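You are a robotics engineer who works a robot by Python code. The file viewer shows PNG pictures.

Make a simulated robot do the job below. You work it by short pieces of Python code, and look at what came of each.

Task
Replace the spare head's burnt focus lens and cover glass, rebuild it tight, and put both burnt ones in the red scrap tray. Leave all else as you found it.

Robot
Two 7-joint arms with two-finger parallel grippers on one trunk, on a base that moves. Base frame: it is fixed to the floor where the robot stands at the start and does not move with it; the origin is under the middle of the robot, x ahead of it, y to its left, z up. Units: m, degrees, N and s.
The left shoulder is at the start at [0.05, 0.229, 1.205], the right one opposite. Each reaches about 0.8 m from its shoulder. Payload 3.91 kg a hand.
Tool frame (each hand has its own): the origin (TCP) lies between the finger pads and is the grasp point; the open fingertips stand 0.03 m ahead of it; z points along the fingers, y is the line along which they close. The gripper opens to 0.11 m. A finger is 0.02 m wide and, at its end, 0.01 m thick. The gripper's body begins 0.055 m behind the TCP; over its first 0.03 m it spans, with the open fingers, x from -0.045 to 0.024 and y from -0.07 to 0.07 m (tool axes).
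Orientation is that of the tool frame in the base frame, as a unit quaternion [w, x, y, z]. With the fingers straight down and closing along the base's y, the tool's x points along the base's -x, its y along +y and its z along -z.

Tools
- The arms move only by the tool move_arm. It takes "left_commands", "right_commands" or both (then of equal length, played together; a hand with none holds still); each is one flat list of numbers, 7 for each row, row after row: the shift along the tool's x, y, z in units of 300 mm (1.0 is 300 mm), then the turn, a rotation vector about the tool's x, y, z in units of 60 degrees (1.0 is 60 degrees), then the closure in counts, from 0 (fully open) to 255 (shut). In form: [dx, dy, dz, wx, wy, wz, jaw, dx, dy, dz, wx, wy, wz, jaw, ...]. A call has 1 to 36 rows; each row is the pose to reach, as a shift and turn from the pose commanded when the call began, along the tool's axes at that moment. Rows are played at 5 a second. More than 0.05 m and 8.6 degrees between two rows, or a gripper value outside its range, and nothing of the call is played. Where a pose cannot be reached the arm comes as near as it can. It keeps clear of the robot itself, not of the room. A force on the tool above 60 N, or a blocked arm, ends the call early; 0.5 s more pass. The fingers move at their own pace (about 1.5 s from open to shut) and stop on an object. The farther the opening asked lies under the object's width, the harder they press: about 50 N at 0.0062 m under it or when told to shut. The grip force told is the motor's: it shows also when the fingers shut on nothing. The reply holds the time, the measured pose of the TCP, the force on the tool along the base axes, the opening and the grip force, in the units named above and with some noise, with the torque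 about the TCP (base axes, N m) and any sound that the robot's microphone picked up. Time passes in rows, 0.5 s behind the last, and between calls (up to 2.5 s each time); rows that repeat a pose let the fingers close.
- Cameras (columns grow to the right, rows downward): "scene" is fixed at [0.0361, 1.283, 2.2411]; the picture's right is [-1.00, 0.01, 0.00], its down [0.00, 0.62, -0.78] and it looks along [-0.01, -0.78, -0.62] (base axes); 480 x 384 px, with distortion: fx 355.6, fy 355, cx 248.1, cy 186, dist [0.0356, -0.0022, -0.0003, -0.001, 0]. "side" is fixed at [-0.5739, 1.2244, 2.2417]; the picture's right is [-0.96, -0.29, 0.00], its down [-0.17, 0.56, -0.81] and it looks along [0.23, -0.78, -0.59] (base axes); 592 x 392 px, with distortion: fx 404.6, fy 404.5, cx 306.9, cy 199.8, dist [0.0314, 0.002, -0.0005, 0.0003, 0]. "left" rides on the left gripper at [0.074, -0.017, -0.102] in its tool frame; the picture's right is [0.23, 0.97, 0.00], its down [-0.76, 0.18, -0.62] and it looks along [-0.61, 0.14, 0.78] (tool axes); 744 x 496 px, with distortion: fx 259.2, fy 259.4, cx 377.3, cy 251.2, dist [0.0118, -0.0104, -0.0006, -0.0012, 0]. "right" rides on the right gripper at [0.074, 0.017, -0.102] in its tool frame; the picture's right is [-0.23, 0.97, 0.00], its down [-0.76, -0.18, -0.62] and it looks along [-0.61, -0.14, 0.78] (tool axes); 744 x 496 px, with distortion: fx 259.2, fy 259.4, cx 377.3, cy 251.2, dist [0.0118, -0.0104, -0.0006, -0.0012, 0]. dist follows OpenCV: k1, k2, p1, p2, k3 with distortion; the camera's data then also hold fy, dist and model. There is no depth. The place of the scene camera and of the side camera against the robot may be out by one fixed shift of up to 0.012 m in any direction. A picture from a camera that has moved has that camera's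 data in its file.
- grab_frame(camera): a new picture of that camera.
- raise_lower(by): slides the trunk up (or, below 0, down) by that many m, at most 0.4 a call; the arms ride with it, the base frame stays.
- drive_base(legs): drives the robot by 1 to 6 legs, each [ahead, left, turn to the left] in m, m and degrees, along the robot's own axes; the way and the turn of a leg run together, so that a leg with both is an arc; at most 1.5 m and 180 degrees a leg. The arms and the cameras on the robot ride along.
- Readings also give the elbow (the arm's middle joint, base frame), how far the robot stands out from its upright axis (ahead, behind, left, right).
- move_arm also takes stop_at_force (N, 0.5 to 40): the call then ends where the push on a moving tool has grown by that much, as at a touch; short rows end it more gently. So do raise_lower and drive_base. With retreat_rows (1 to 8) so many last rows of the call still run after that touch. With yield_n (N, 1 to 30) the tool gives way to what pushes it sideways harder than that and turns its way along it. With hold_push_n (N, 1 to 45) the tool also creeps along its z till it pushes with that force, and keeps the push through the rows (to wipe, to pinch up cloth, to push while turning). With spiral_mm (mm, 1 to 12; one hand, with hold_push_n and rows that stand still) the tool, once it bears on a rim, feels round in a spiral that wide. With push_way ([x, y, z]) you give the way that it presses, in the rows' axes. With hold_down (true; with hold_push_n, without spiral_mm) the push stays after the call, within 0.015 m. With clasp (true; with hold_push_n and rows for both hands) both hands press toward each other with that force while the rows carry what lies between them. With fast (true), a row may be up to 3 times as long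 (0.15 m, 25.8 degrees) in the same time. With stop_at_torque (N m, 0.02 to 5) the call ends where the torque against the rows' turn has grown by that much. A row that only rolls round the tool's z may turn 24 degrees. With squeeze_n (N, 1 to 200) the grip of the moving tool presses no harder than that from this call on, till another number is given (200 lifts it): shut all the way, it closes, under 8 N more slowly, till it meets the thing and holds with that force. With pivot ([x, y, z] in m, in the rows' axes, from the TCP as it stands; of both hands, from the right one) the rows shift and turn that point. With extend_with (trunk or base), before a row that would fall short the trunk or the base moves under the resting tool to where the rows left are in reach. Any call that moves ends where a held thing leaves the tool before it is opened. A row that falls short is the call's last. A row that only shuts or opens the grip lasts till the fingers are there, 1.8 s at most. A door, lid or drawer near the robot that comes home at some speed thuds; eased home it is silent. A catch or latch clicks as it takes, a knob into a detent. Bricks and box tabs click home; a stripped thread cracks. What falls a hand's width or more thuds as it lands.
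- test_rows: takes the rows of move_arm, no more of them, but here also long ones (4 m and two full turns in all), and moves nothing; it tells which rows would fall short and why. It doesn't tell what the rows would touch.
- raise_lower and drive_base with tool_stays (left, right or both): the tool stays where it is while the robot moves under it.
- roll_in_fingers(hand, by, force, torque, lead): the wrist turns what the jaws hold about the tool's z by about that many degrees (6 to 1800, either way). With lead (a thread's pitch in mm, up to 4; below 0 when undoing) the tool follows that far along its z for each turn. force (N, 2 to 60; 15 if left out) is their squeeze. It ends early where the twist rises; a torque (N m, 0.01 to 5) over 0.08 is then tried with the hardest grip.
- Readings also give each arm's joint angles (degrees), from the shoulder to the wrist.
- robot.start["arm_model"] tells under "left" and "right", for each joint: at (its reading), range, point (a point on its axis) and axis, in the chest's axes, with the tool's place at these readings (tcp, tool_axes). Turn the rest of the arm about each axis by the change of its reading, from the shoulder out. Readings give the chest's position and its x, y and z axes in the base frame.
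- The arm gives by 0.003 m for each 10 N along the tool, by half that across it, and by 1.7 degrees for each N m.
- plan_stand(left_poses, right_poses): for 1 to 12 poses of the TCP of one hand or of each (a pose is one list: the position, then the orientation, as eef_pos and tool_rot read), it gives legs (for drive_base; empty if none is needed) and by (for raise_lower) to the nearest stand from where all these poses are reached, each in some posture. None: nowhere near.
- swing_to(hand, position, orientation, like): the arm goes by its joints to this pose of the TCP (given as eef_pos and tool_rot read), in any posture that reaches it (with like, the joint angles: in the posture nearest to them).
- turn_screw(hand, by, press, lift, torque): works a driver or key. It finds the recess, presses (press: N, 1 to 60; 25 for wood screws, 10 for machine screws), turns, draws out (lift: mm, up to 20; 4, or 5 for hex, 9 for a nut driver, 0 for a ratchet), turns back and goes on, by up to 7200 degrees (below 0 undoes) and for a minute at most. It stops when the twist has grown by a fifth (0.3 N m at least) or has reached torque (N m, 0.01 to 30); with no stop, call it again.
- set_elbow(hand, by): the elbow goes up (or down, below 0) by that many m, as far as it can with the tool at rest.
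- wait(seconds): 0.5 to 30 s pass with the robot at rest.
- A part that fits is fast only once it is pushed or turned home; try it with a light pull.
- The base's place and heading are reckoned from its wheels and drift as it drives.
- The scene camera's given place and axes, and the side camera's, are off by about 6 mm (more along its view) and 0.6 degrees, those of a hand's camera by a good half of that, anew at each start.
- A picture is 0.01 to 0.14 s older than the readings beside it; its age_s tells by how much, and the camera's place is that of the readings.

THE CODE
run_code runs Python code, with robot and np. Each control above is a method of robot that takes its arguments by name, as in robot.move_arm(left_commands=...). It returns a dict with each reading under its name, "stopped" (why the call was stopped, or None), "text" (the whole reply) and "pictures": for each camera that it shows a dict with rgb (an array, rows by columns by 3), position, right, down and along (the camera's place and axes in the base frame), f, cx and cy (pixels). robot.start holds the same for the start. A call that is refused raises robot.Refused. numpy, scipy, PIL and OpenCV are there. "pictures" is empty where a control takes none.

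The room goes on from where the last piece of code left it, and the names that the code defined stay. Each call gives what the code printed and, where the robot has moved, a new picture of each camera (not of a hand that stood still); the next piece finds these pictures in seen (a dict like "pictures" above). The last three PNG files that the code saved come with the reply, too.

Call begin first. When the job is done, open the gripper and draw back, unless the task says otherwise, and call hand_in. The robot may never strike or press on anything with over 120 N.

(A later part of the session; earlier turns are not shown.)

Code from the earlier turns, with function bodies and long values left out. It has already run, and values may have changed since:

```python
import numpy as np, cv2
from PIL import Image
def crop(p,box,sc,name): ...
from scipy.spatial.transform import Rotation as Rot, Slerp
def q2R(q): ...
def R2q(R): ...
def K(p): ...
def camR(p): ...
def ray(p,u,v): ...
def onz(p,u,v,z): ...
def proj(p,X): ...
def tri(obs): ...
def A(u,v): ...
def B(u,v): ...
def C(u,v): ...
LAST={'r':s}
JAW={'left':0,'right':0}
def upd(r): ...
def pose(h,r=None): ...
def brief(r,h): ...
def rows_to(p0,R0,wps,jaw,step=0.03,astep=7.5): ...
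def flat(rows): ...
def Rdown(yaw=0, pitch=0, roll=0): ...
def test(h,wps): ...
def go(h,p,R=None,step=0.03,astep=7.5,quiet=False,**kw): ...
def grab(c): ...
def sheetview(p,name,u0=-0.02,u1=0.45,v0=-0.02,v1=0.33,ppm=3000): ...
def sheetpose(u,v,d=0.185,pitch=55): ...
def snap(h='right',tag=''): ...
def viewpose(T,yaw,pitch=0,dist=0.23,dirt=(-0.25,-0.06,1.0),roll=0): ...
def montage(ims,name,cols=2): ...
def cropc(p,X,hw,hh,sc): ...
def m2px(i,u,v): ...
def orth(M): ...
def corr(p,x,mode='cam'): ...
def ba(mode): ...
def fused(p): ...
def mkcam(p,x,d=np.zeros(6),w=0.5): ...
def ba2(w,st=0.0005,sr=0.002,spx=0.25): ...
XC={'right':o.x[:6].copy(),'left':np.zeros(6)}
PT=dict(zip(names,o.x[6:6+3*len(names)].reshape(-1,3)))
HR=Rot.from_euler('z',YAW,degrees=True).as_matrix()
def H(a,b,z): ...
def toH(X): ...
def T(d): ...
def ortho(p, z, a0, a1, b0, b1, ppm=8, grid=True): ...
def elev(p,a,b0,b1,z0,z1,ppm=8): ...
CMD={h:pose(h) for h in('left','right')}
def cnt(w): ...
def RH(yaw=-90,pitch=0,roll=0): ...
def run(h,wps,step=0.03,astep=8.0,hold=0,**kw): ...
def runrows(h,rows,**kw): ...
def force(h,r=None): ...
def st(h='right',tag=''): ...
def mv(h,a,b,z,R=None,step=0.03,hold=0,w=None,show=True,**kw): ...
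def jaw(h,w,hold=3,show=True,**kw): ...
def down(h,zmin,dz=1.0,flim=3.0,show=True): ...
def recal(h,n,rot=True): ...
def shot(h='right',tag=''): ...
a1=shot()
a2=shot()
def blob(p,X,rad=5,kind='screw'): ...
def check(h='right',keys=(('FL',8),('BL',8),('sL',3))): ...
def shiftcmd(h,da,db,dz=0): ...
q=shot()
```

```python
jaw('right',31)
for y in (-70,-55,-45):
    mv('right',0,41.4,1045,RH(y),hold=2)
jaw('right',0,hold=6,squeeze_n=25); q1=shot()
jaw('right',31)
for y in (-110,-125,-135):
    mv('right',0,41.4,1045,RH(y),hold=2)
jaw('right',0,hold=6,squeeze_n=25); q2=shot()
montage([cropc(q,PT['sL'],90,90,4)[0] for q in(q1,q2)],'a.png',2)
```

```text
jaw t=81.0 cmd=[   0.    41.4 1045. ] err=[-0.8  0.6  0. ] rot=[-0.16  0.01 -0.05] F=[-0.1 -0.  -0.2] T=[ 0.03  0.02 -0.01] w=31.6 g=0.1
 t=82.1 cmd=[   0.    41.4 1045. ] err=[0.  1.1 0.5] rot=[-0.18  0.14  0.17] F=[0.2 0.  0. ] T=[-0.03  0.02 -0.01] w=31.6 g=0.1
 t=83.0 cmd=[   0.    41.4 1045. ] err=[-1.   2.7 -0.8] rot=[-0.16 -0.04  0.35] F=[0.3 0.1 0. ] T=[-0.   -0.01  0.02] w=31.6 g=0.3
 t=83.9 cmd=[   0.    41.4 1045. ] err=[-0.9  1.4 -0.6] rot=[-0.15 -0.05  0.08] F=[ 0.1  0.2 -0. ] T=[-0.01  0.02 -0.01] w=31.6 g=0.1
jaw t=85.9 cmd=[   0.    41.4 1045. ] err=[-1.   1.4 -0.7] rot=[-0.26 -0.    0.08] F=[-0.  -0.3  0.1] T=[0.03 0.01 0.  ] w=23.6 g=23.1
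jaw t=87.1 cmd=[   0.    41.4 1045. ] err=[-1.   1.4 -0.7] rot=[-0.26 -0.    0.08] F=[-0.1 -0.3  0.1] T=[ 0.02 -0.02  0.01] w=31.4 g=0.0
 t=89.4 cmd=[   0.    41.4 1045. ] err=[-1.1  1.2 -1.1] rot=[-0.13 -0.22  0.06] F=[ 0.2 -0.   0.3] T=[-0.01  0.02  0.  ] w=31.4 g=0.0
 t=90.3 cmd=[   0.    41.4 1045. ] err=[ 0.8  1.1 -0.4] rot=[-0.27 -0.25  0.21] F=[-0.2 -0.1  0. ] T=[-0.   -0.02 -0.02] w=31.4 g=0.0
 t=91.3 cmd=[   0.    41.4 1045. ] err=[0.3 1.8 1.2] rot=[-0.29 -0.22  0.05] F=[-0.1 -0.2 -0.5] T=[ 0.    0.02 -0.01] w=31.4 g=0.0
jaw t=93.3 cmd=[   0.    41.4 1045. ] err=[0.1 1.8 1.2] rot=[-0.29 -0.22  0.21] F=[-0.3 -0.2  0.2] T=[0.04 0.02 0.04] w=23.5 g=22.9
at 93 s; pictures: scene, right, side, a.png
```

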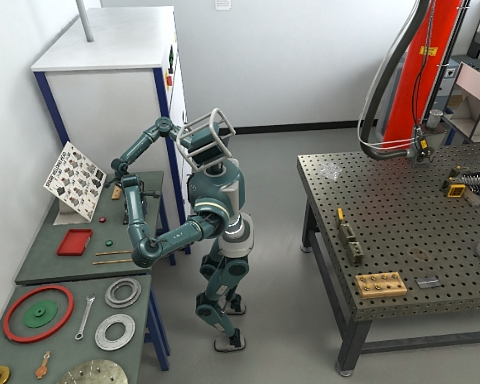

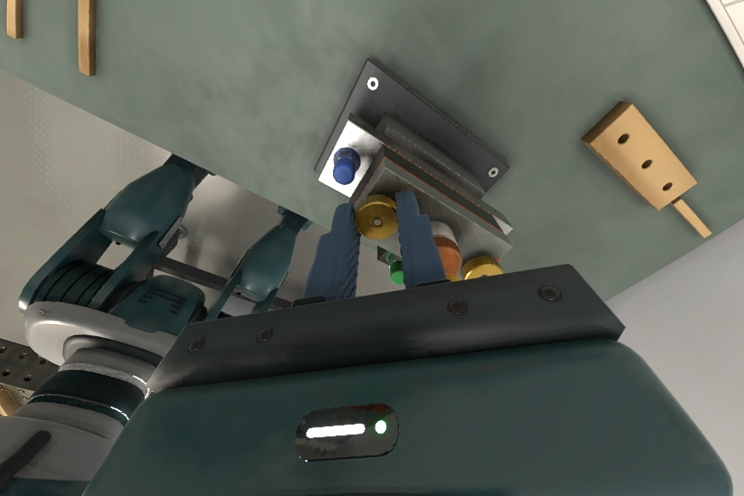

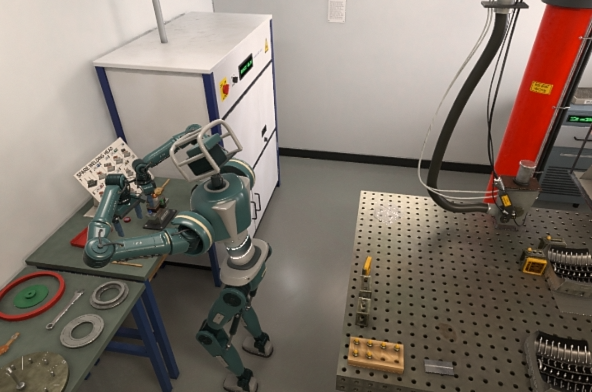

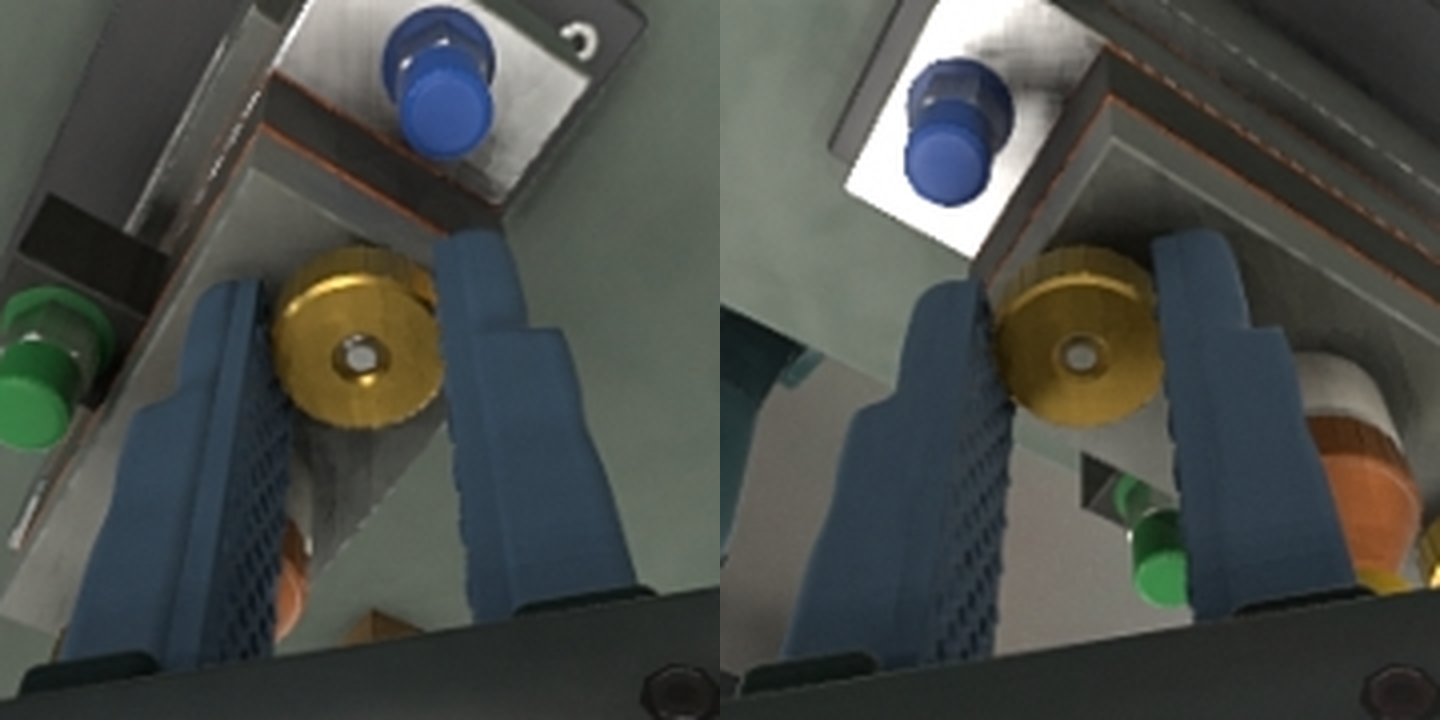

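```python
jaw('right',0,hold=4,squeeze_n=45)
for y in (-134,-133,-132,-131,-130,-128,-125,-120,-110,-100,-90,-75,-60,-45):
    mv('right',0,41.4,1045,RH(y),hold=2)
    if abs(LAST['r']['right_ft_torque'][2])>1.5: break
```

```text
jaw t=94.4 cmd=[   0.    41.4 1045. ] err=[0.1 1.8 1.2] rot=[-0.22 -0.08  0.21] F=[ 0.1 -0.1 -0.2] T=[ 0.03 -0.01  0.02] w=22.8 g=47.7
 t=95.1 cmd=[   0.    41.4 1045. ] err=[0.1 1.8 1.2] rot=[-0.11 -0.04 -0.08] F=[-0.2  0.   1.8] T=[-0.02  0.01 -0.03] w=22.8 g=48.4
 t=95.8 cmd=[   0.    41.4 1045. ] err=[0.1 1.8 1.2] rot=[-0.21 -0.08 -0.26] F=[-0.1  0.1  0. ] T=[-0.   -0.01 -0.01] w=22.8 g=48.3
 t=96.5 cmd=[   0.    41.4 1045. ] err=[0.1 1.8 1.2] rot=[-0.17 -0.19  0.03] F=[ 0.4 -0.   2.4] T=[-0.03  0.02 -0.04] w=22.8 g=48.3
 t=97.2 cmd=[   0.    41.4 1045. ] err=[0.1 1.8 1.2] rot=[-0.11 -0.04  0.05] F=[ 0.6 -0.6  2.9] T=[-0.03  0.01 -0.05] w=22.8 g=48.3
 t=97.9 cmd=[   0.    41.4 1045. ] err=[0.1 1.8 1.2] rot=[-0.11 -0.04  0.08] F=[0.7 1.7 2.6] T=[-0.03  0.03 -0.02] w=22.8 g=48.5
 t=98.6 cmd=[   0.    41.4 1045. ] err=[0.1 1.8 1.2] rot=[-0.11 -0.04  0.02] F=[0.5 0.4 2.6] T=[ 0.    0.03 -0.05] w=22.8 g=47.6
 t=99.3 cmd=[   0.    41.4 1045. ] err=[0.1 1.9 1.2] rot=[-0.1  -0.05 -0.11] F=[0.3 0.3 2.7] T=[0.03 0.02 0.  ] w=22.8 g=48.4
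 t=100.0 cmd=[   0.    41.4 1045. ] err=[0.  1.9 1.2] rot=[-0.2  -0.1  -0.05] F=[-0.4  0.3  3.2] T=[-0.03  0.03 -0.05] w=22.8 g=49.2
 t=100.9 cmd=[   0.    41.4 1045. ] err=[0.  1.9 1.2] rot=[-0.19 -0.12 -0.1 ] F=[ 0.1 -0.4  2.2] T=[ 0.03  0.04 -0.09] w=22.8 g=49.0
 t=101.8 cmd=[   0.    41.4 1045. ] err=[-0.1  2.   1.2] rot=[-0.11 -0.23 -0.1 ] F=[ 2.9 -0.1  3.1] T=[-0.02  0.03 -0.02] w=22.8 g=48.2
 t=102.7 cmd=[   0.    41.4 1045. ] err=[-0.2  2.   1.3] rot=[-0.09 -0.24  0.19] F=[3.1 0.4 2.7] T=[ 0.    0.03 -0.02] w=22.8 g=47.7
 t=103.6 cmd=[   0.    41.4 1045. ] err=[-0.2  1.9  1.3] rot=[ 0.01 -0.16  0.06] F=[ 0.3 -0.3  3.3] T=[ 0.04  0.06 -0.02] w=22.8 g=48.2
 t=104.5 cmd=[   0.    41.4 1045. ] err=[0.3 1.  1.8] rot=[ 0.07 -0.32  0.12] F=[ 0.2 -0.7  4.7] T=[ 0.02  0.05 -0.05] w=22.8 g=47.7
 t=105.4 cmd=[   0.    41.4 1045. ] err=[0.2 0.9 1.9] rot=[ 0.11 -0.31 -0.03] F=[ 0.3 -0.9  4.4] T=[ 0.01  0.09 -0.07] w=22.8 g=48.3
at 105 s; pictures: scene, right, side
```

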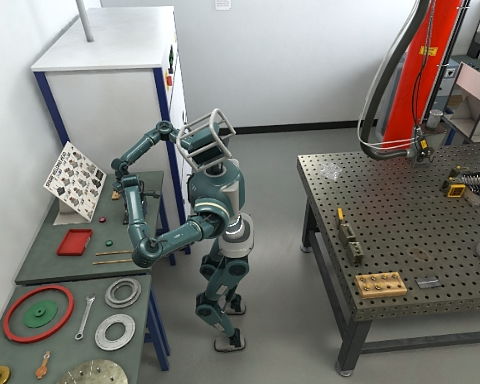

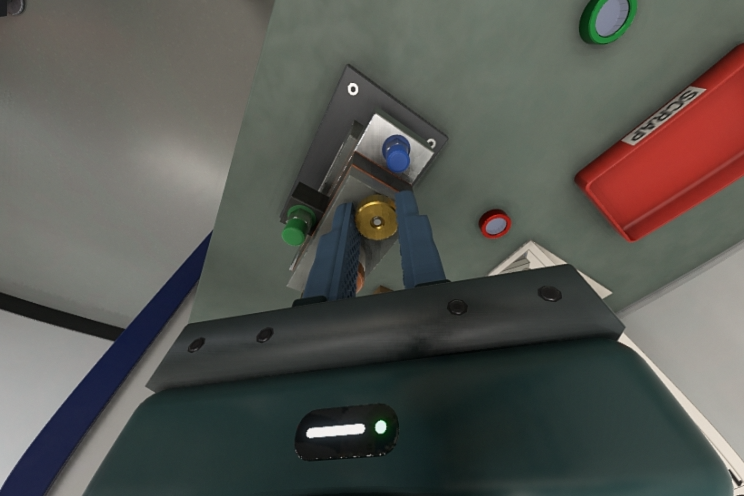

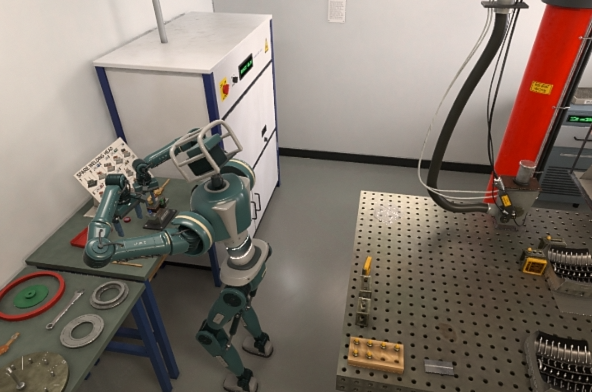

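```python
def unstroke(b,z,a=0,rise=0.35,pull=2.0,sq=20):
    h='right'
    jaw(h,31,hold=1,show=False)
    rows=rows_to(*CMD[h],[(H(a,b,z),RH(-135))],JAW[h],astep=8.3); runrows(h,rows+[rows[-1]])
    jaw(h,0,hold=3,show=False,squeeze_n=sq); f0=force(h)[2]; w0=LAST['r']['right_gripper_width']
    mv(h,a,b,z+rise,RH(-45),hold=2,show=False); f1=force(h)@HR; tz=LAST['r']['right_ft_torque'][2]
    q=shot()
    mv(h,a,b,z+rise+pull,hold=3,show=False); f2=force(h)[2]
    print(f"z={z:.2f} w={w0*1000:.1f} F0={f0:.1f} Fturn={f1.round(1)} Tz={tz} Fpull={f2:.1f}")
    free=f2>-1.5
    if not free: mv(h,a,b,z+rise,hold=1,show=False)
    return free,q
qs=[];zc=1045.4
for i in range(4):
    free,q=unstroke(41.4,zc); qs.append(q); zc+=0.3
    if free: break
montage([cropc(q,PT['sL'],60,60,5)[0] for q in qs],'a.png',2)
```

```text
z=1045.40 w=23.7 F0=0.2 Fturn=[ 2.1 -2.7 -0.9] Tz=-0.01 Fpull=-3.0
z=1045.70 w=23.6 F0=0.1 Fturn=[-0.2 -0.7  0.4] Tz=0.03 Fpull=-5.4
z=1046.00 w=23.6 F0=-0.0 Fturn=[-0.9 -3.1 -0.2] Tz=0.02 Fpull=-4.4
z=1046.30 w=23.9 F0=0.1 Fturn=[ 3.4 -0.   0.1] Tz=-0.04 Fpull=-3.9
at 143 s; pictures: scene, side, a.png
```

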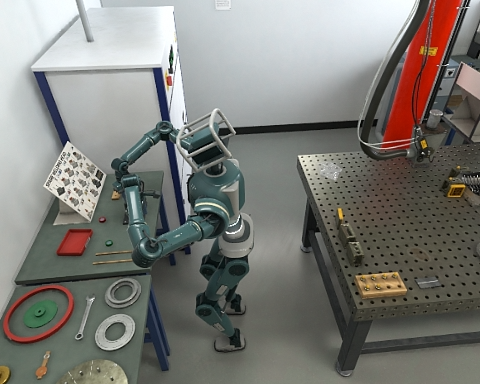

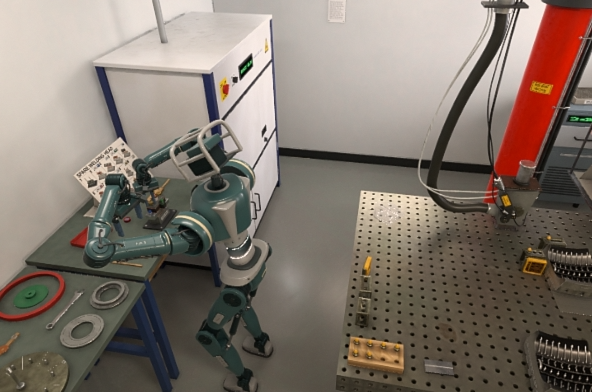

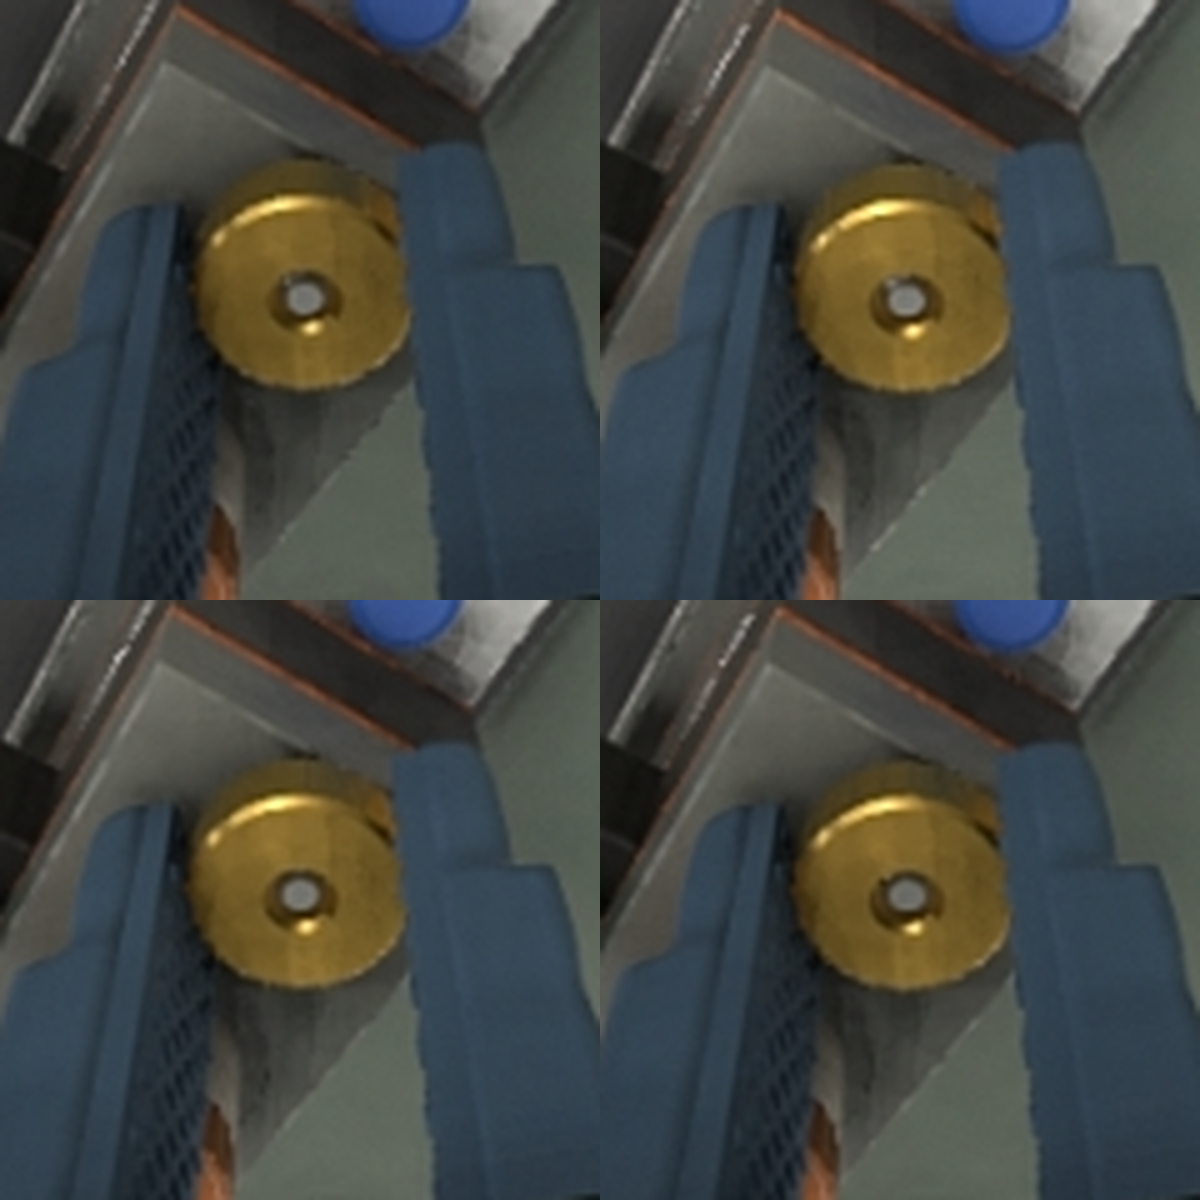

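```python
nL=5;q0=qs[0];qs=[]
for i in range(12):
    free,q=unstroke(41.4,zc,pull=2.5); qs.append(q); zc+=0.28;nL+=1
    if free: break
print(nL,free)
def handcrop(q,sc=5,box=(317,160,437,280)):
    im=Image.fromarray(q['rgb']).crop(box); return im.resize((int(im.width*sc),int(im.height*sc)),Image.LANCZOS)
montage([handcrop(q) for q in (q0,qs[len(qs)//2],qs[-1])],'a.png',3)
```

```text
z=1046.60 w=23.8 F0=-0.1 Fturn=[-0.8  0.7  0. ] Tz=0.0 Fpull=-8.1
z=1046.88 w=23.7 F0=0.1 Fturn=[-0.4 -1.4 -0.1] Tz=-0.06 Fpull=-4.5
z=1047.16 w=23.5 F0=0.1 Fturn=[ 2.1 -1.4  0.2] Tz=-0.03 Fpull=-4.1
z=1047.44 w=23.3 F0=0.3 Fturn=[0.  0.2 0.1] Tz=0.03 Fpull=-5.0
z=1047.72 w=23.5 F0=0.1 Fturn=[ 3.4 -0.3 -0.2] Tz=0.0 Fpull=-3.5
z=1048.00 w=23.8 F0=0.1 Fturn=[ 1.8 -2.   2.2] Tz=-0.04 Fpull=-1.3
11 True
at 198 s; pictures: scene, side, a.png
```

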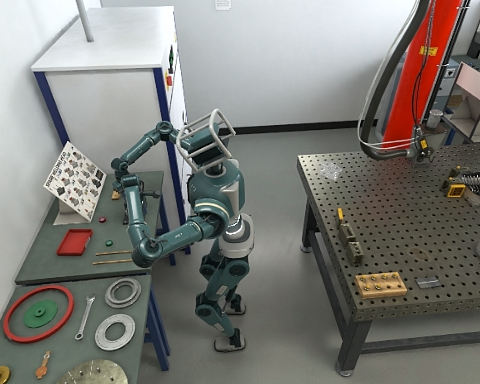

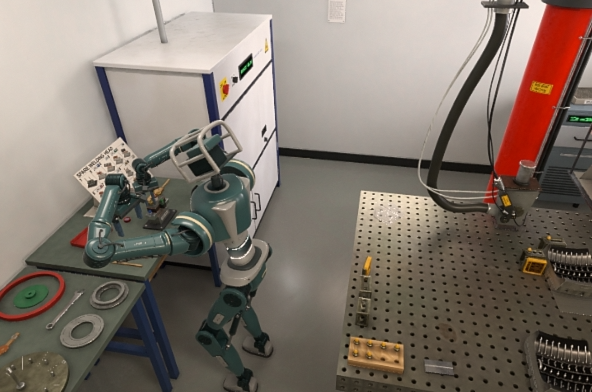

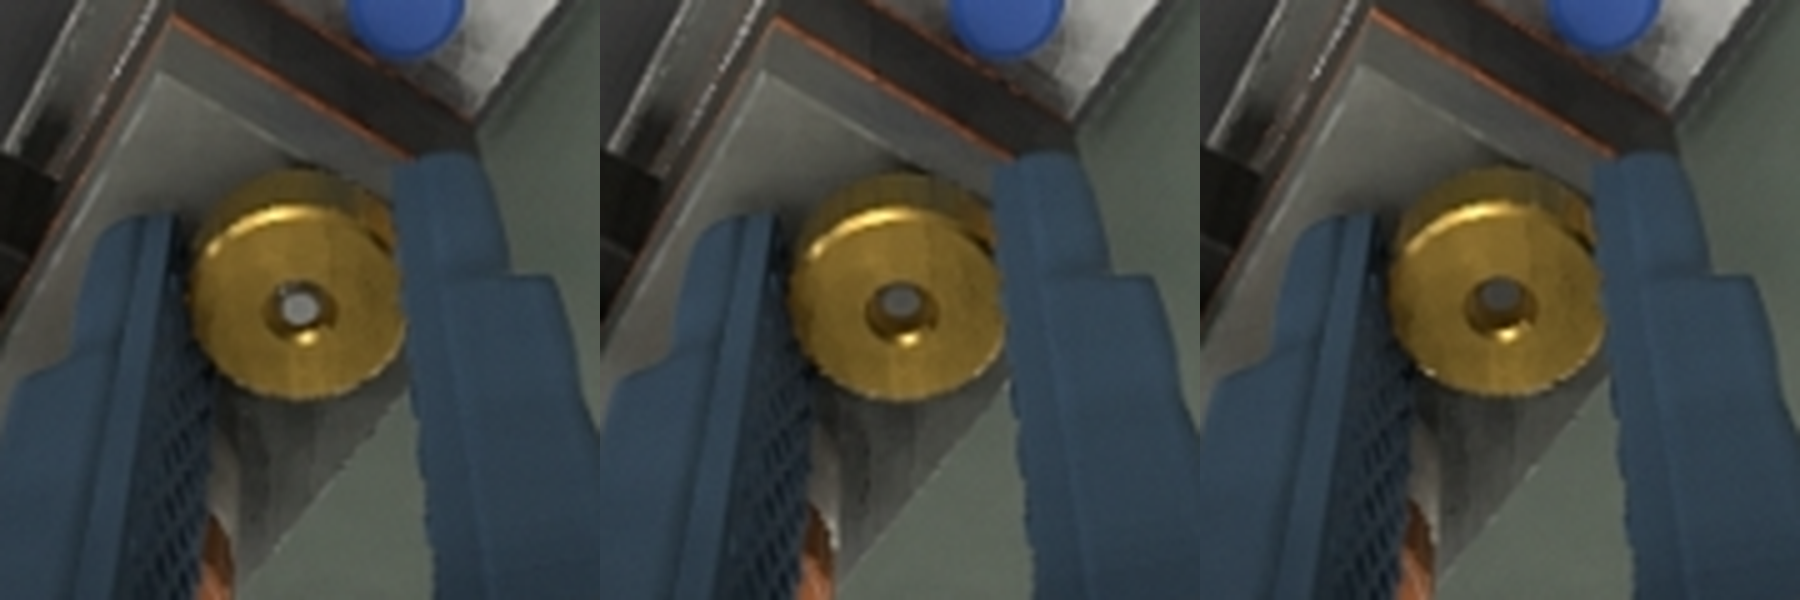

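```python
for dz in (1,2):
    mv('right',0,41.4,1050.85+dz,hold=3)
    if force('right')[2]<-4: break
```

```text
t=198.9 cmd=[   0.    41.4 1051.8] err=[ 0.2  0.4 -3.5] rot=[-0.05 -0.1  -0.03] F=[ 2.2 -1.8 -3.6] T=[-0.05 -0.12 -0.01] w=23.8 g=18.1
 t=199.8 cmd=[   0.    41.4 1052.8] err=[ 0.2  0.4 -4.5] rot=[-0.1   0.05 -0.03] F=[ 2.7 -0.9 -7.1] T=[-0.02 -0.11  0.  ] w=23.8 g=17.8
at 200 s; pictures: scene, side
```

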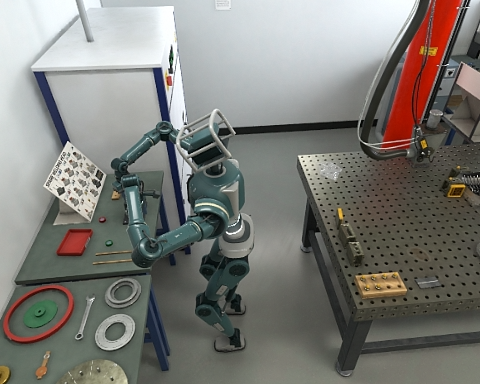

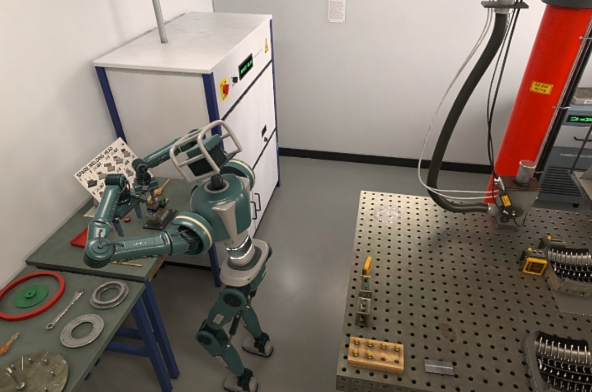

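```python
mv('right',0,41.4,1048.4,hold=1)
qs=[]
for i in range(16):
    free,q=unstroke(41.4,zc,pull=3.0); qs.append(q); zc+=0.27;nL+=1
    if free: break
print(nL,free)
montage([handcrop(q) for q in (q0,qs[len(qs)//2],qs[-1])],'a.png',3)
```

```text
t=200.3 cmd=[   0.    41.4 1048.4] err=[ 0.2  0.4 -0.1] rot=[-0.15 -0.05 -0.03] F=[ 2.2 -0.3  0.2] T=[-0.09 -0.04 -0.01] w=23.8 g=18.4
z=1048.28 w=23.6 F0=-0.0 Fturn=[2.9 0.1 0.6] Tz=-0.02 Fpull=-6.2
z=1048.55 w=23.5 F0=0.1 Fturn=[ 2.9 -0.4  0.1] Tz=-0.04 Fpull=-3.3
z=1048.82 w=23.7 F0=0.2 Fturn=[2.8 0.3 0.6] Tz=0.02 Fpull=-5.7
z=1049.09 w=23.9 F0=0.0 Fturn=[ 2.9  0.  -0.1] Tz=-0.04 Fpull=-6.6
z=1049.36 w=23.6 F0=-0.2 Fturn=[ 0.  -0.2  0.3] Tz=-0.03 Fpull=-4.0
z=1049.63 w=23.6 F0=0.3 Fturn=[-0.2  0.1  0.2] Tz=0.05 Fpull=-0.6
17 True
at 256 s; pictures: scene, right, side, a.png
```

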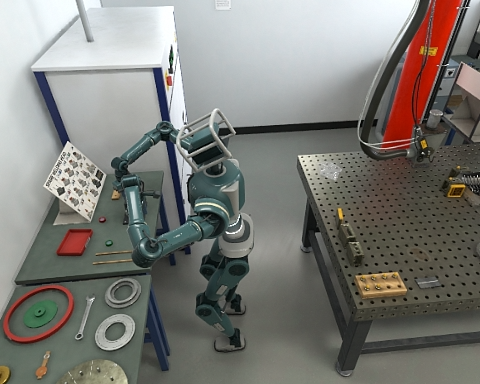

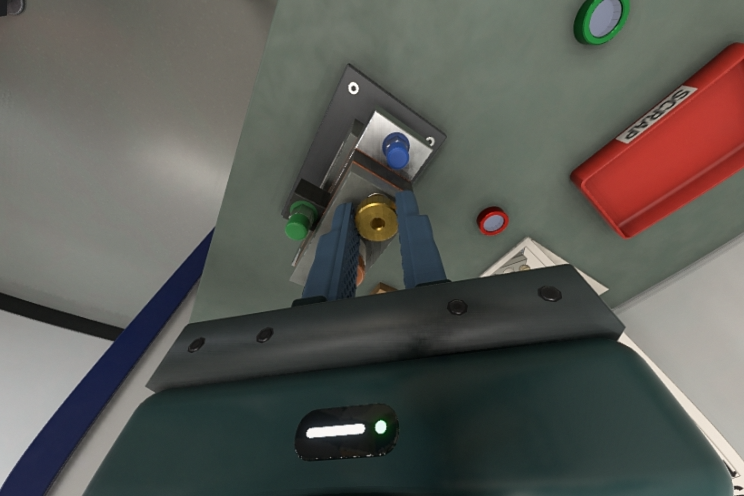

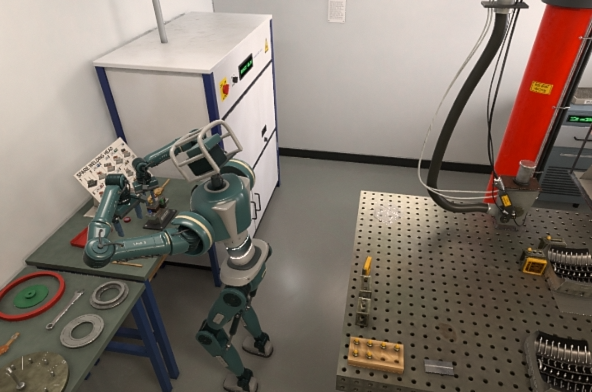

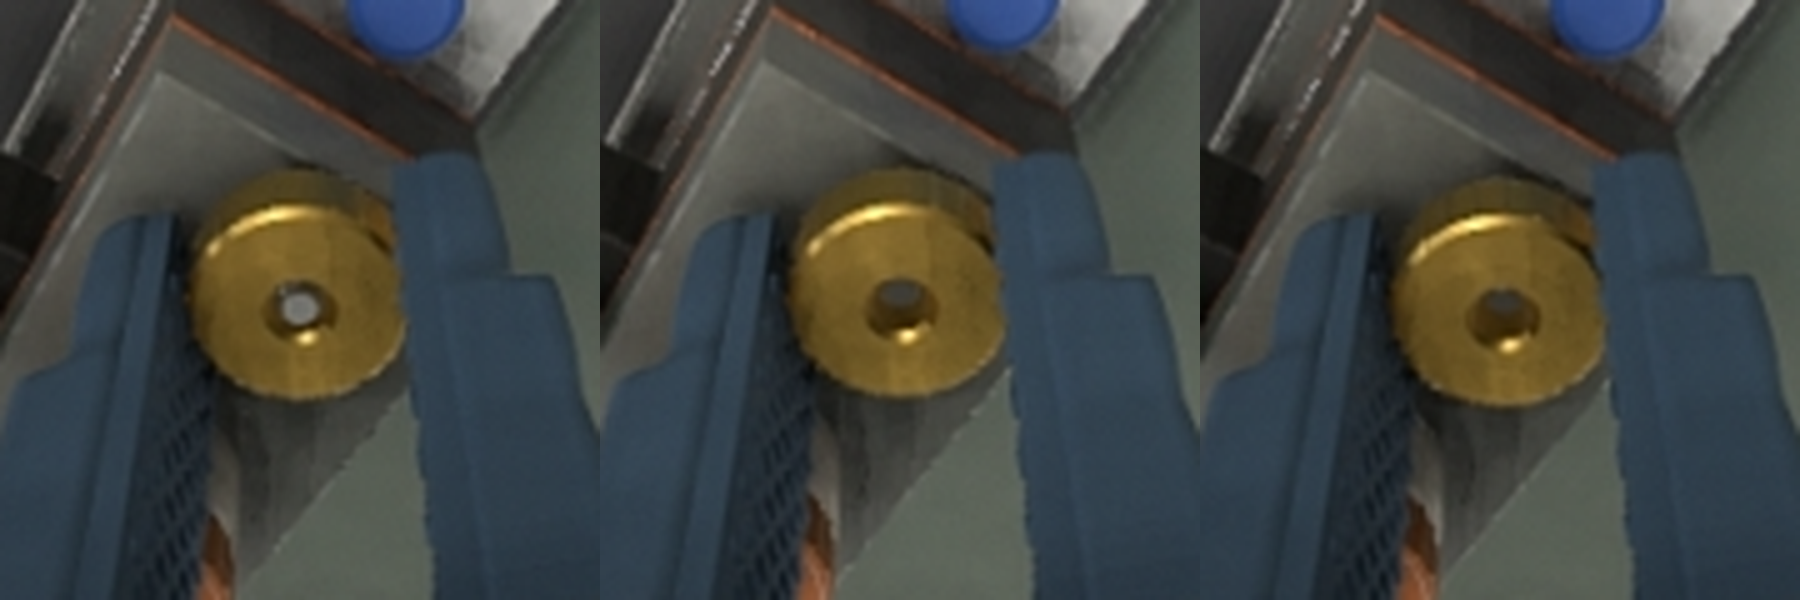

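```python
for z in (1055,1058,1062,1070):
    mv('right',0,41.4,z,hold=2,step=0.004)
    if force('right')[2]<-3: raise RuntimeError
nutL_ref=shot()
mv('right',0,41.4,1110,step=0.015)
mv('right',0,0,1125,RH(-90),hold=2)
q=shot(); ortho(q,1012,-30,30,-20,80,12).save('a.png')
```

```text
t=256.4 cmd=[   0.    41.4 1055. ] err=[-0.6  1.2  0. ] rot=[ 0.21 -0.36  0.08] F=[ 0.5  0.1 -0.2] T=[-0.   -0.02  0.02] w=23.6 g=17.8
 t=257.1 cmd=[   0.    41.4 1058. ] err=[-1.3  0.8 -0.9] rot=[ 0.21 -0.36  0.08] F=[ 0.1  0.4 -0.3] T=[ 0.05 -0.02  0.  ] w=23.6 g=18.2
 t=258.0 cmd=[   0.    41.4 1062. ] err=[-1.2  0.7 -3. ] rot=[ 0.21 -0.36  0.08] F=[ 0.   0.1 -0.9] T=[-0.03  0.02 -0.05] w=23.6 g=18.0
 t=259.1 cmd=[   0.    41.4 1070. ] err=[-0.5  1.6 -1. ] rot=[ 0.21 -0.36  0.08] F=[-0.2  0.  -0.1] T=[-0.01  0.01 -0.03] w=23.6 g=18.3
 t=260.1 cmd=[   0.    41.4 1110. ] err=[-0.8  1.7 -1.8] rot=[ 0.11 -0.31 -0.14] F=[ 0.5 -0.3 -0.3] T=[-0.03 -0.01  0.01] w=23.6 g=17.9
 t=261.9 cmd=[  -0.   -0. 1125.] err=[-0.4  2.2 -1.3] rot=[ 0.06 -0.41  0.36] F=[ 0.1 -0.2 -0.3] T=[-0.02 -0.01  0.03] w=23.6 g=18.2
at 262 s; pictures: scene, right, side, a.png
```

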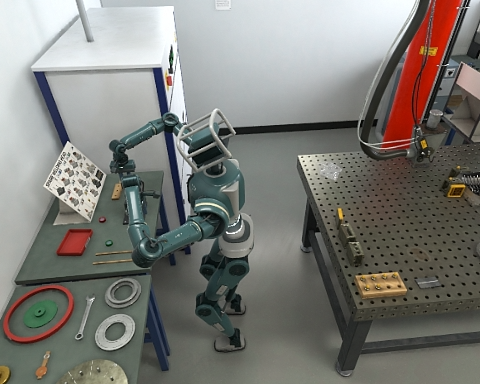

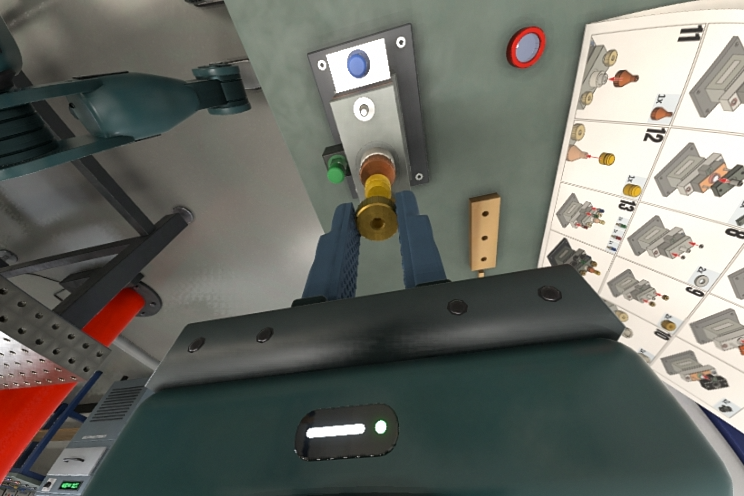

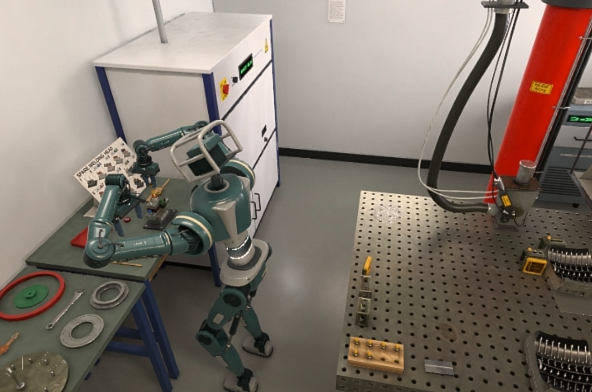

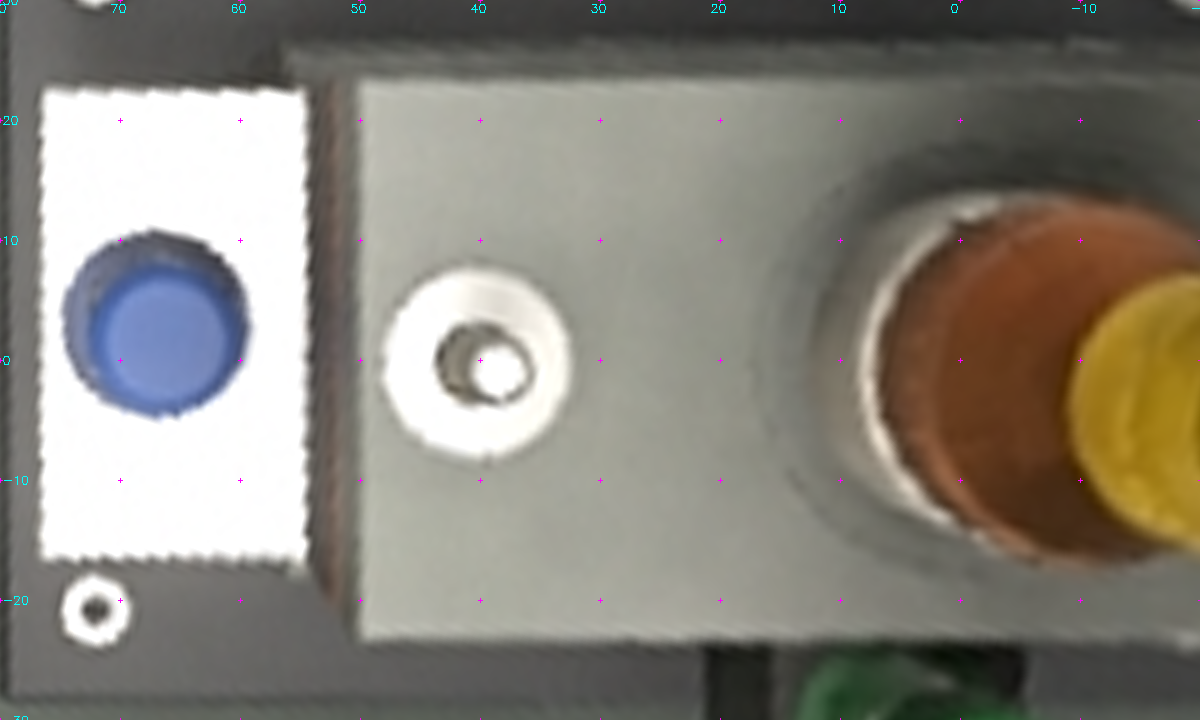

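```python
run('left',[([0.46,0.36,1.2],Rdown(0))]);st('left')
mv('right',-65,200,1125)
mv('right',-65,200,925,hold=3)
down('right',908,dz=1.5,flim=1.5)
```

```text
t=263.6 cmd=[-140.8  548.1 1200. ] err=[-3.7 -0.5  0. ] rot=[-0.11  0.01  0.23] F=[0.3 0.8 0.1] T=[0.05 0.01 0.01] w=110.0 g=0.1
 t=265.6 cmd=[ -65.  200. 1125.] err=[-2.3  0.7 -0.9] rot=[-0.1  -0.4   0.19] F=[ 0.   0.3 -0.2] T=[ 0.03 -0.    0.02] w=23.6 g=17.8
 t=267.6 cmd=[-65. 200. 925.] err=[-2.1  3.  -0.8] rot=[-0.1  -0.4   0.19] F=[ 0.3 -0.3 -0.9] T=[-0.01  0.01 -0.03] w=23.6 g=18.6
 t=268.5 cmd=[-65.  200.  923.5] err=[-1.   1.8 -1.6] rot=[-0.1  -0.4   0.19] F=[ 0.2 -0.3 -0.9] T=[ 0.02 -0.02  0.  ] w=23.6 g=18.4
 t=269.4 cmd=[-65. 200. 922.] err=[-1.6  2.1 -0.6] rot=[-0.1  -0.4   0.19] F=[-0.   0.1 -0.3] T=[-0.01 -0.01  0.01] w=23.6 g=17.6
 t=270.3 cmd=[-65.  200.  920.5] err=[-1.8  2.2 -0.4] rot=[-0.09 -0.24  0.19] F=[-0.1 -0.  -0.8] T=[ 0.02  0.05 -0.02] w=23.6 g=18.6
 t=271.2 cmd=[-65. 200. 919.] err=[-1.9  1.8 -0.7] rot=[ 0.22 -0.42  0.19] F=[-0.2 -0.1 -0.4] T=[ 0.02  0.02 -0.02] w=23.6 g=18.1
 t=272.1 cmd=[-65.  200.  917.5] err=[-1.5  1.8 -1.6] rot=[ 0.22 -0.42  0.19] F=[-0.1  0.2 -0.1] T=[ 0.01 -0.01 -0.04] w=23.6 g=17.9
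 t=273.0 cmd=[-65. 200. 916.] err=[-1.2  1.4 -1.1] rot=[ 0.22 -0.42  0.19] F=[ 0.3 -0.3 -0.3] T=[0.   0.   0.03] w=23.6 g=18.5
 t=273.9 cmd=[-65.  200.  914.5] err=[-0.9  1.8 -0.5] rot=[ 0.22 -0.42  0.19] F=[ 0.1  0.3 -0.3] T=[ 0.01 -0.02 -0.02] w=23.6 g=17.6
 t=274.8 cmd=[-65. 200. 913.] err=[-0.3  0.  -1.5] rot=[ 0.22 -0.42  0.19] F=[ 0.2 -0.1 -0.5] T=[ 0.01 -0.   -0.03] w=23.6 g=18.0
 t=275.7 cmd=[-65.  200.  911.5] err=[-0.3  0.   0. ] rot=[ 0.22 -0.42  0.19] F=[-0.5 -0.3  2.5] T=[-0.03  0.   -0.01] w=23.6 g=18.2
at 276 s; pictures: scene, right, left, side
```

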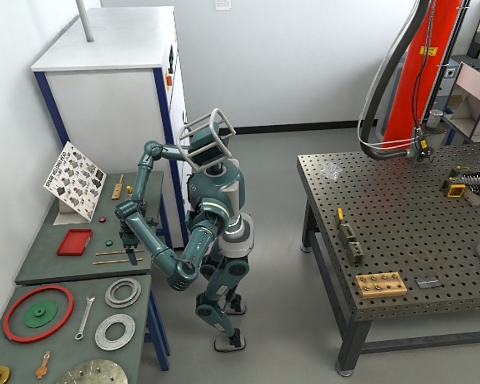

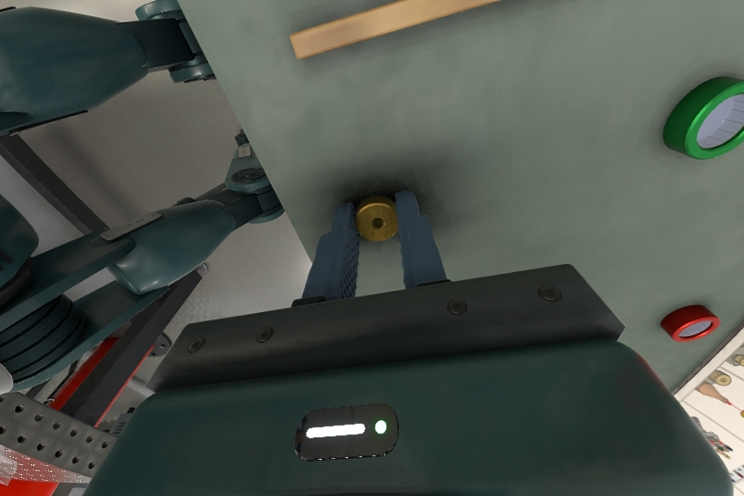

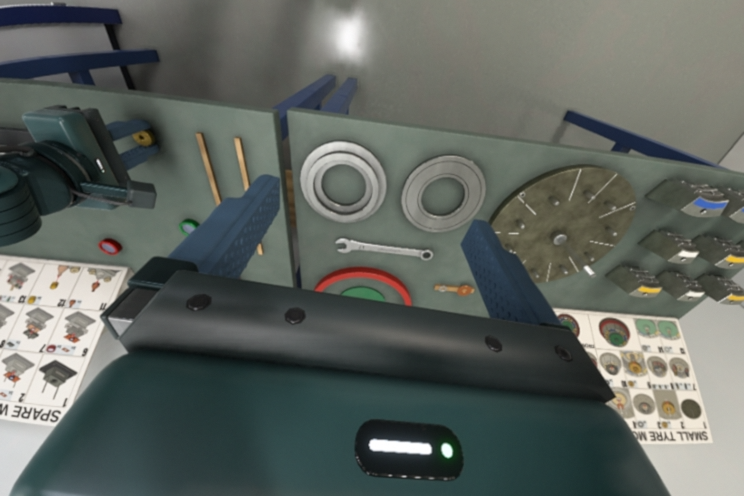

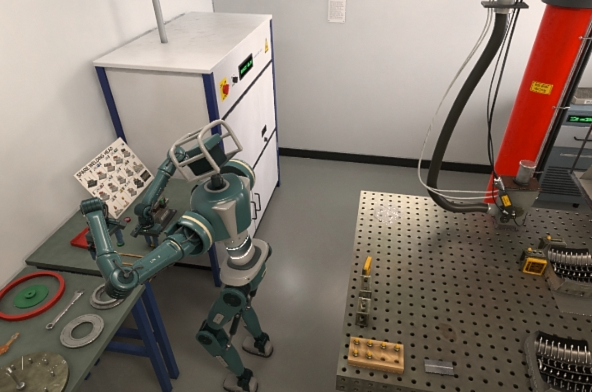

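```python
mv('right',-65,200,912.3,hold=1)
jaw('right',34)
mv('right',-65,200,960,step=0.015)
mv('right',-65,200,1125)
mv('right',0,41.4,1125)
mv('right',0,41.4,1075,hold=2); check()
mv('right',0,41.4,1125)
mv('right',0,-41.4,1125,hold=2)
q=shot(); ortho(q,1026,-30,30,-70,60,10).save('a.png')
```

```text
t=276.2 cmd=[-65.  200.  912.3] err=[-0.3  0.  -0.8] rot=[ 0.22 -0.42  0.19] F=[ 0.3 -0.5  2. ] T=[0.   0.02 0.05] w=23.6 g=18.3
jaw t=277.4 cmd=[-65.  200.  912.3] err=[-0.7  0.9 -1.8] rot=[ 0.22 -0.42  0.19] F=[-0.2 -0.   0.4] T=[ 0.02 -0.02 -0.03] w=33.6 g=0.1
 t=278.7 cmd=[-65. 200. 960.] err=[-0.9  2.6  0.3] rot=[ 0.22 -0.42  0.19] F=[ 0.6 -0.4  0.3] T=[-0.02  0.03 -0.03] w=33.6 g=0.2
 t=280.4 cmd=[ -65.  200. 1125.] err=[-3.   1.5  0.2] rot=[ 0.22 -0.42  0.19] F=[-0.7  0.6 -0.8] T=[ 0.    0.02 -0.03] w=33.6 g=0.1
 t=282.0 cmd=[   0.    41.4 1125. ] err=[-0.5  1.3 -2.2] rot=[ 0.14 -0.33  0.19] F=[-0.  -0.1  1.2] T=[ 0.01  0.02 -0.03] w=33.6 g=0.2
 t=282.9 cmd=[   0.    41.4 1075. ] err=[-2.2  2.   0.2] rot=[ 0.07 -0.25  0.19] F=[ 0.4  0.6 -0.2] T=[-0.01 -0.01  0.03] w=33.6 g=0.0
z [   0.    41.4 1075. ] tcp [-2.2  2.   0.2] cam [-1.8  0.8  0.5] rot [ 0.03 -0.4   0.38] vis [[-0.8, -0.3], [-0.2, -0.2], [0.1, -4.6]] [0.1519, 0.0005, 1.2047]
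 t=283.8 cmd=[   0.    41.4 1125. ] err=[-0.7  2.8 -0.7] rot=[-0.02 -0.32  0.36] F=[-0.6  0.3  0.6] T=[0.02 0.01 0.02] w=33.6 g=0.0
 t=284.9 cmd=[  -0.   -41.4 1125. ] err=[-0.1  2.5 -1.6] rot=[-0.02 -0.32  0.36] F=[-0.2 -0.4 -0.2] T=[-0.01 -0.04  0.  ] w=33.6 g=0.1
at 285 s; pictures: scene, right, side, a.png
```

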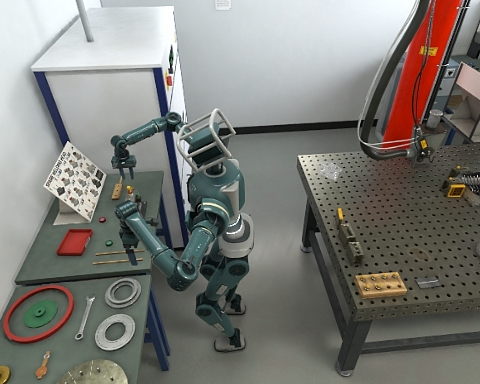

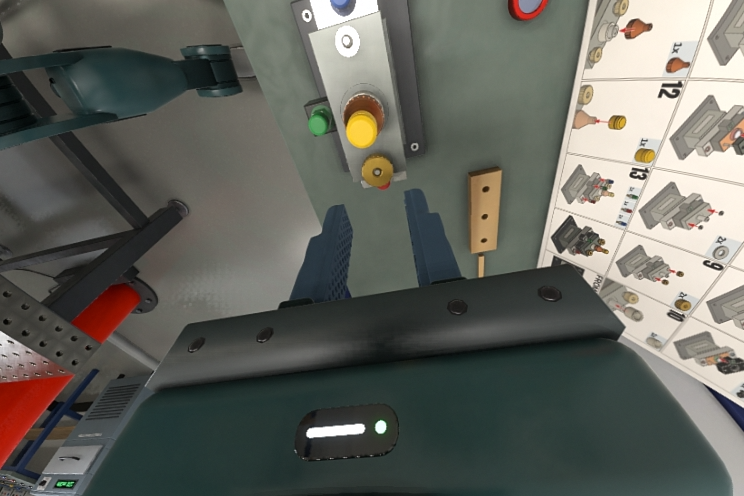

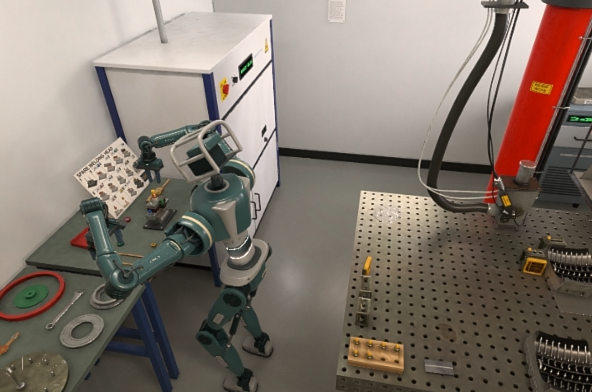

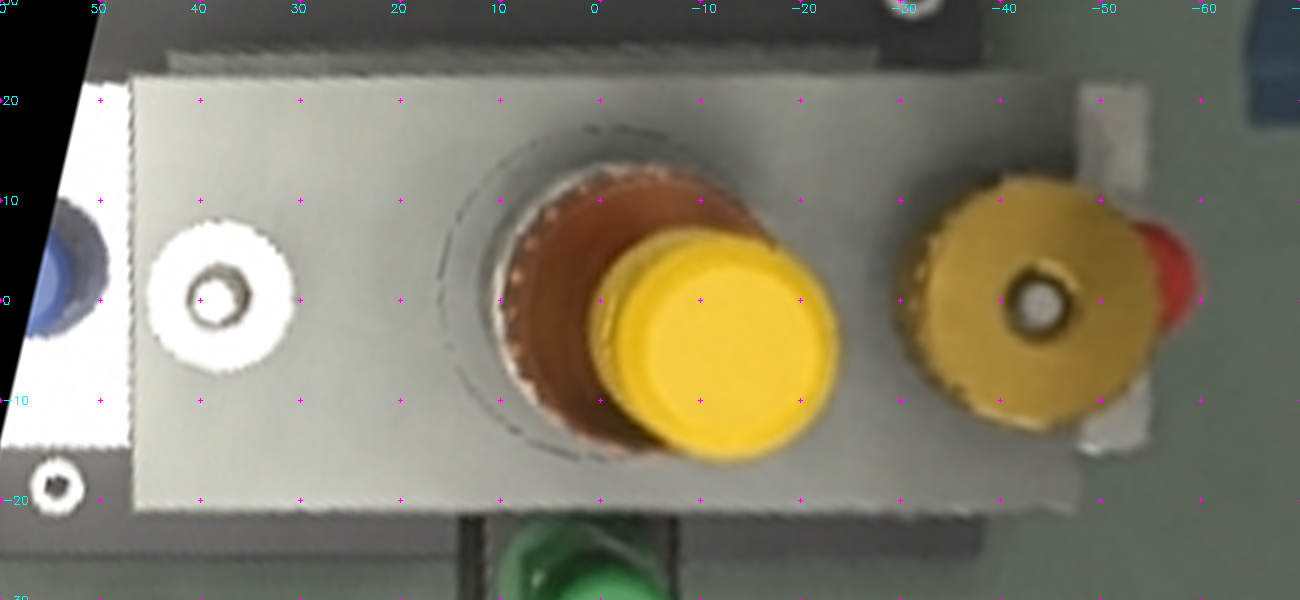

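```python
KR=(('sR',3),('BR',4),('FL',7))
check(keys=KR)
upd(robot.wait(seconds=3));check(keys=KR)
for z in (1120,1110,1100,1090,1075):
    mv('right',0,-41.4,z,hold=2,show=False); q=check(keys=KR)
crop(q,(270,60,490,280),4,'a.png')
```

```text
z [  -0.   -41.4 1125. ] tcp [-0.1  2.5 -1.6] cam [ 1.   1.4 -0.7] rot [ 0.   -0.39  0.28] vis [[0.5, 2.5], [0.8, 2.5], [-0.7, 2.6]] [0.152, 0.0007, 1.2042]
z [  -0.   -41.4 1125. ] tcp [-0.1  2.5 -1.6] cam [ 1.   1.4 -0.7] rot [-0.02 -0.39  0.25] vis [[0.4, 2.4], [0.8, 2.3], [-0.5, 2.5]] [0.152, 0.0004, 1.2042]
z [  -0.   -41.4 1120. ] tcp [ 1.   3.2 -0.8] cam [-0.2  1.9 -0.6] rot [ 0.08 -0.37  0.17] vis [[0.3, 2.4], [0.5, 2.4], [-0.5, 2.5]] [0.1519, 0.0005, 1.2042]
z [  -0.   -41.4 1110. ] tcp [-0.   1.  -1.8] cam [ 1.1  1.2 -0.3] rot [ 0.02 -0.45  0.4 ] vis [[0.3, 1.8], [0.4, 1.7], [-0.5, 2.2]] [0.1519, 0.0005, 1.2042]
z [  -0.   -41.4 1100. ] tcp [-0.6  1.8 -0.6] cam [-1.1  1.3 -2.2] rot [ 0.02 -0.45  0.2 ] vis [[-0.9, 1.8], [-0.2, 2.0], [-1.2, 2.0]] [0.152, 0.0005, 1.2042]
z [  -0.   -41.4 1090. ] tcp [-1.3  2.9 -1.1] cam [-0.6  0.7 -1.5] rot [ 0.11 -0.41  0.23] vis [[-0.7, 1.9], [-0.0, 2.1]] [0.1519, 0.0005, 1.2042]
z [  -0.   -41.4 1075. ] tcp [-1.2 -0.3 -1.2] cam [-1.4  0.3 -1.7] rot [-0.02 -0.34  0.35] vis [[-1.0, 0.8], [-0.4, 0.5]] [0.1519, 0.0005, 1.2042]
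at 292 s; pictures: scene, right, side, a.png
```

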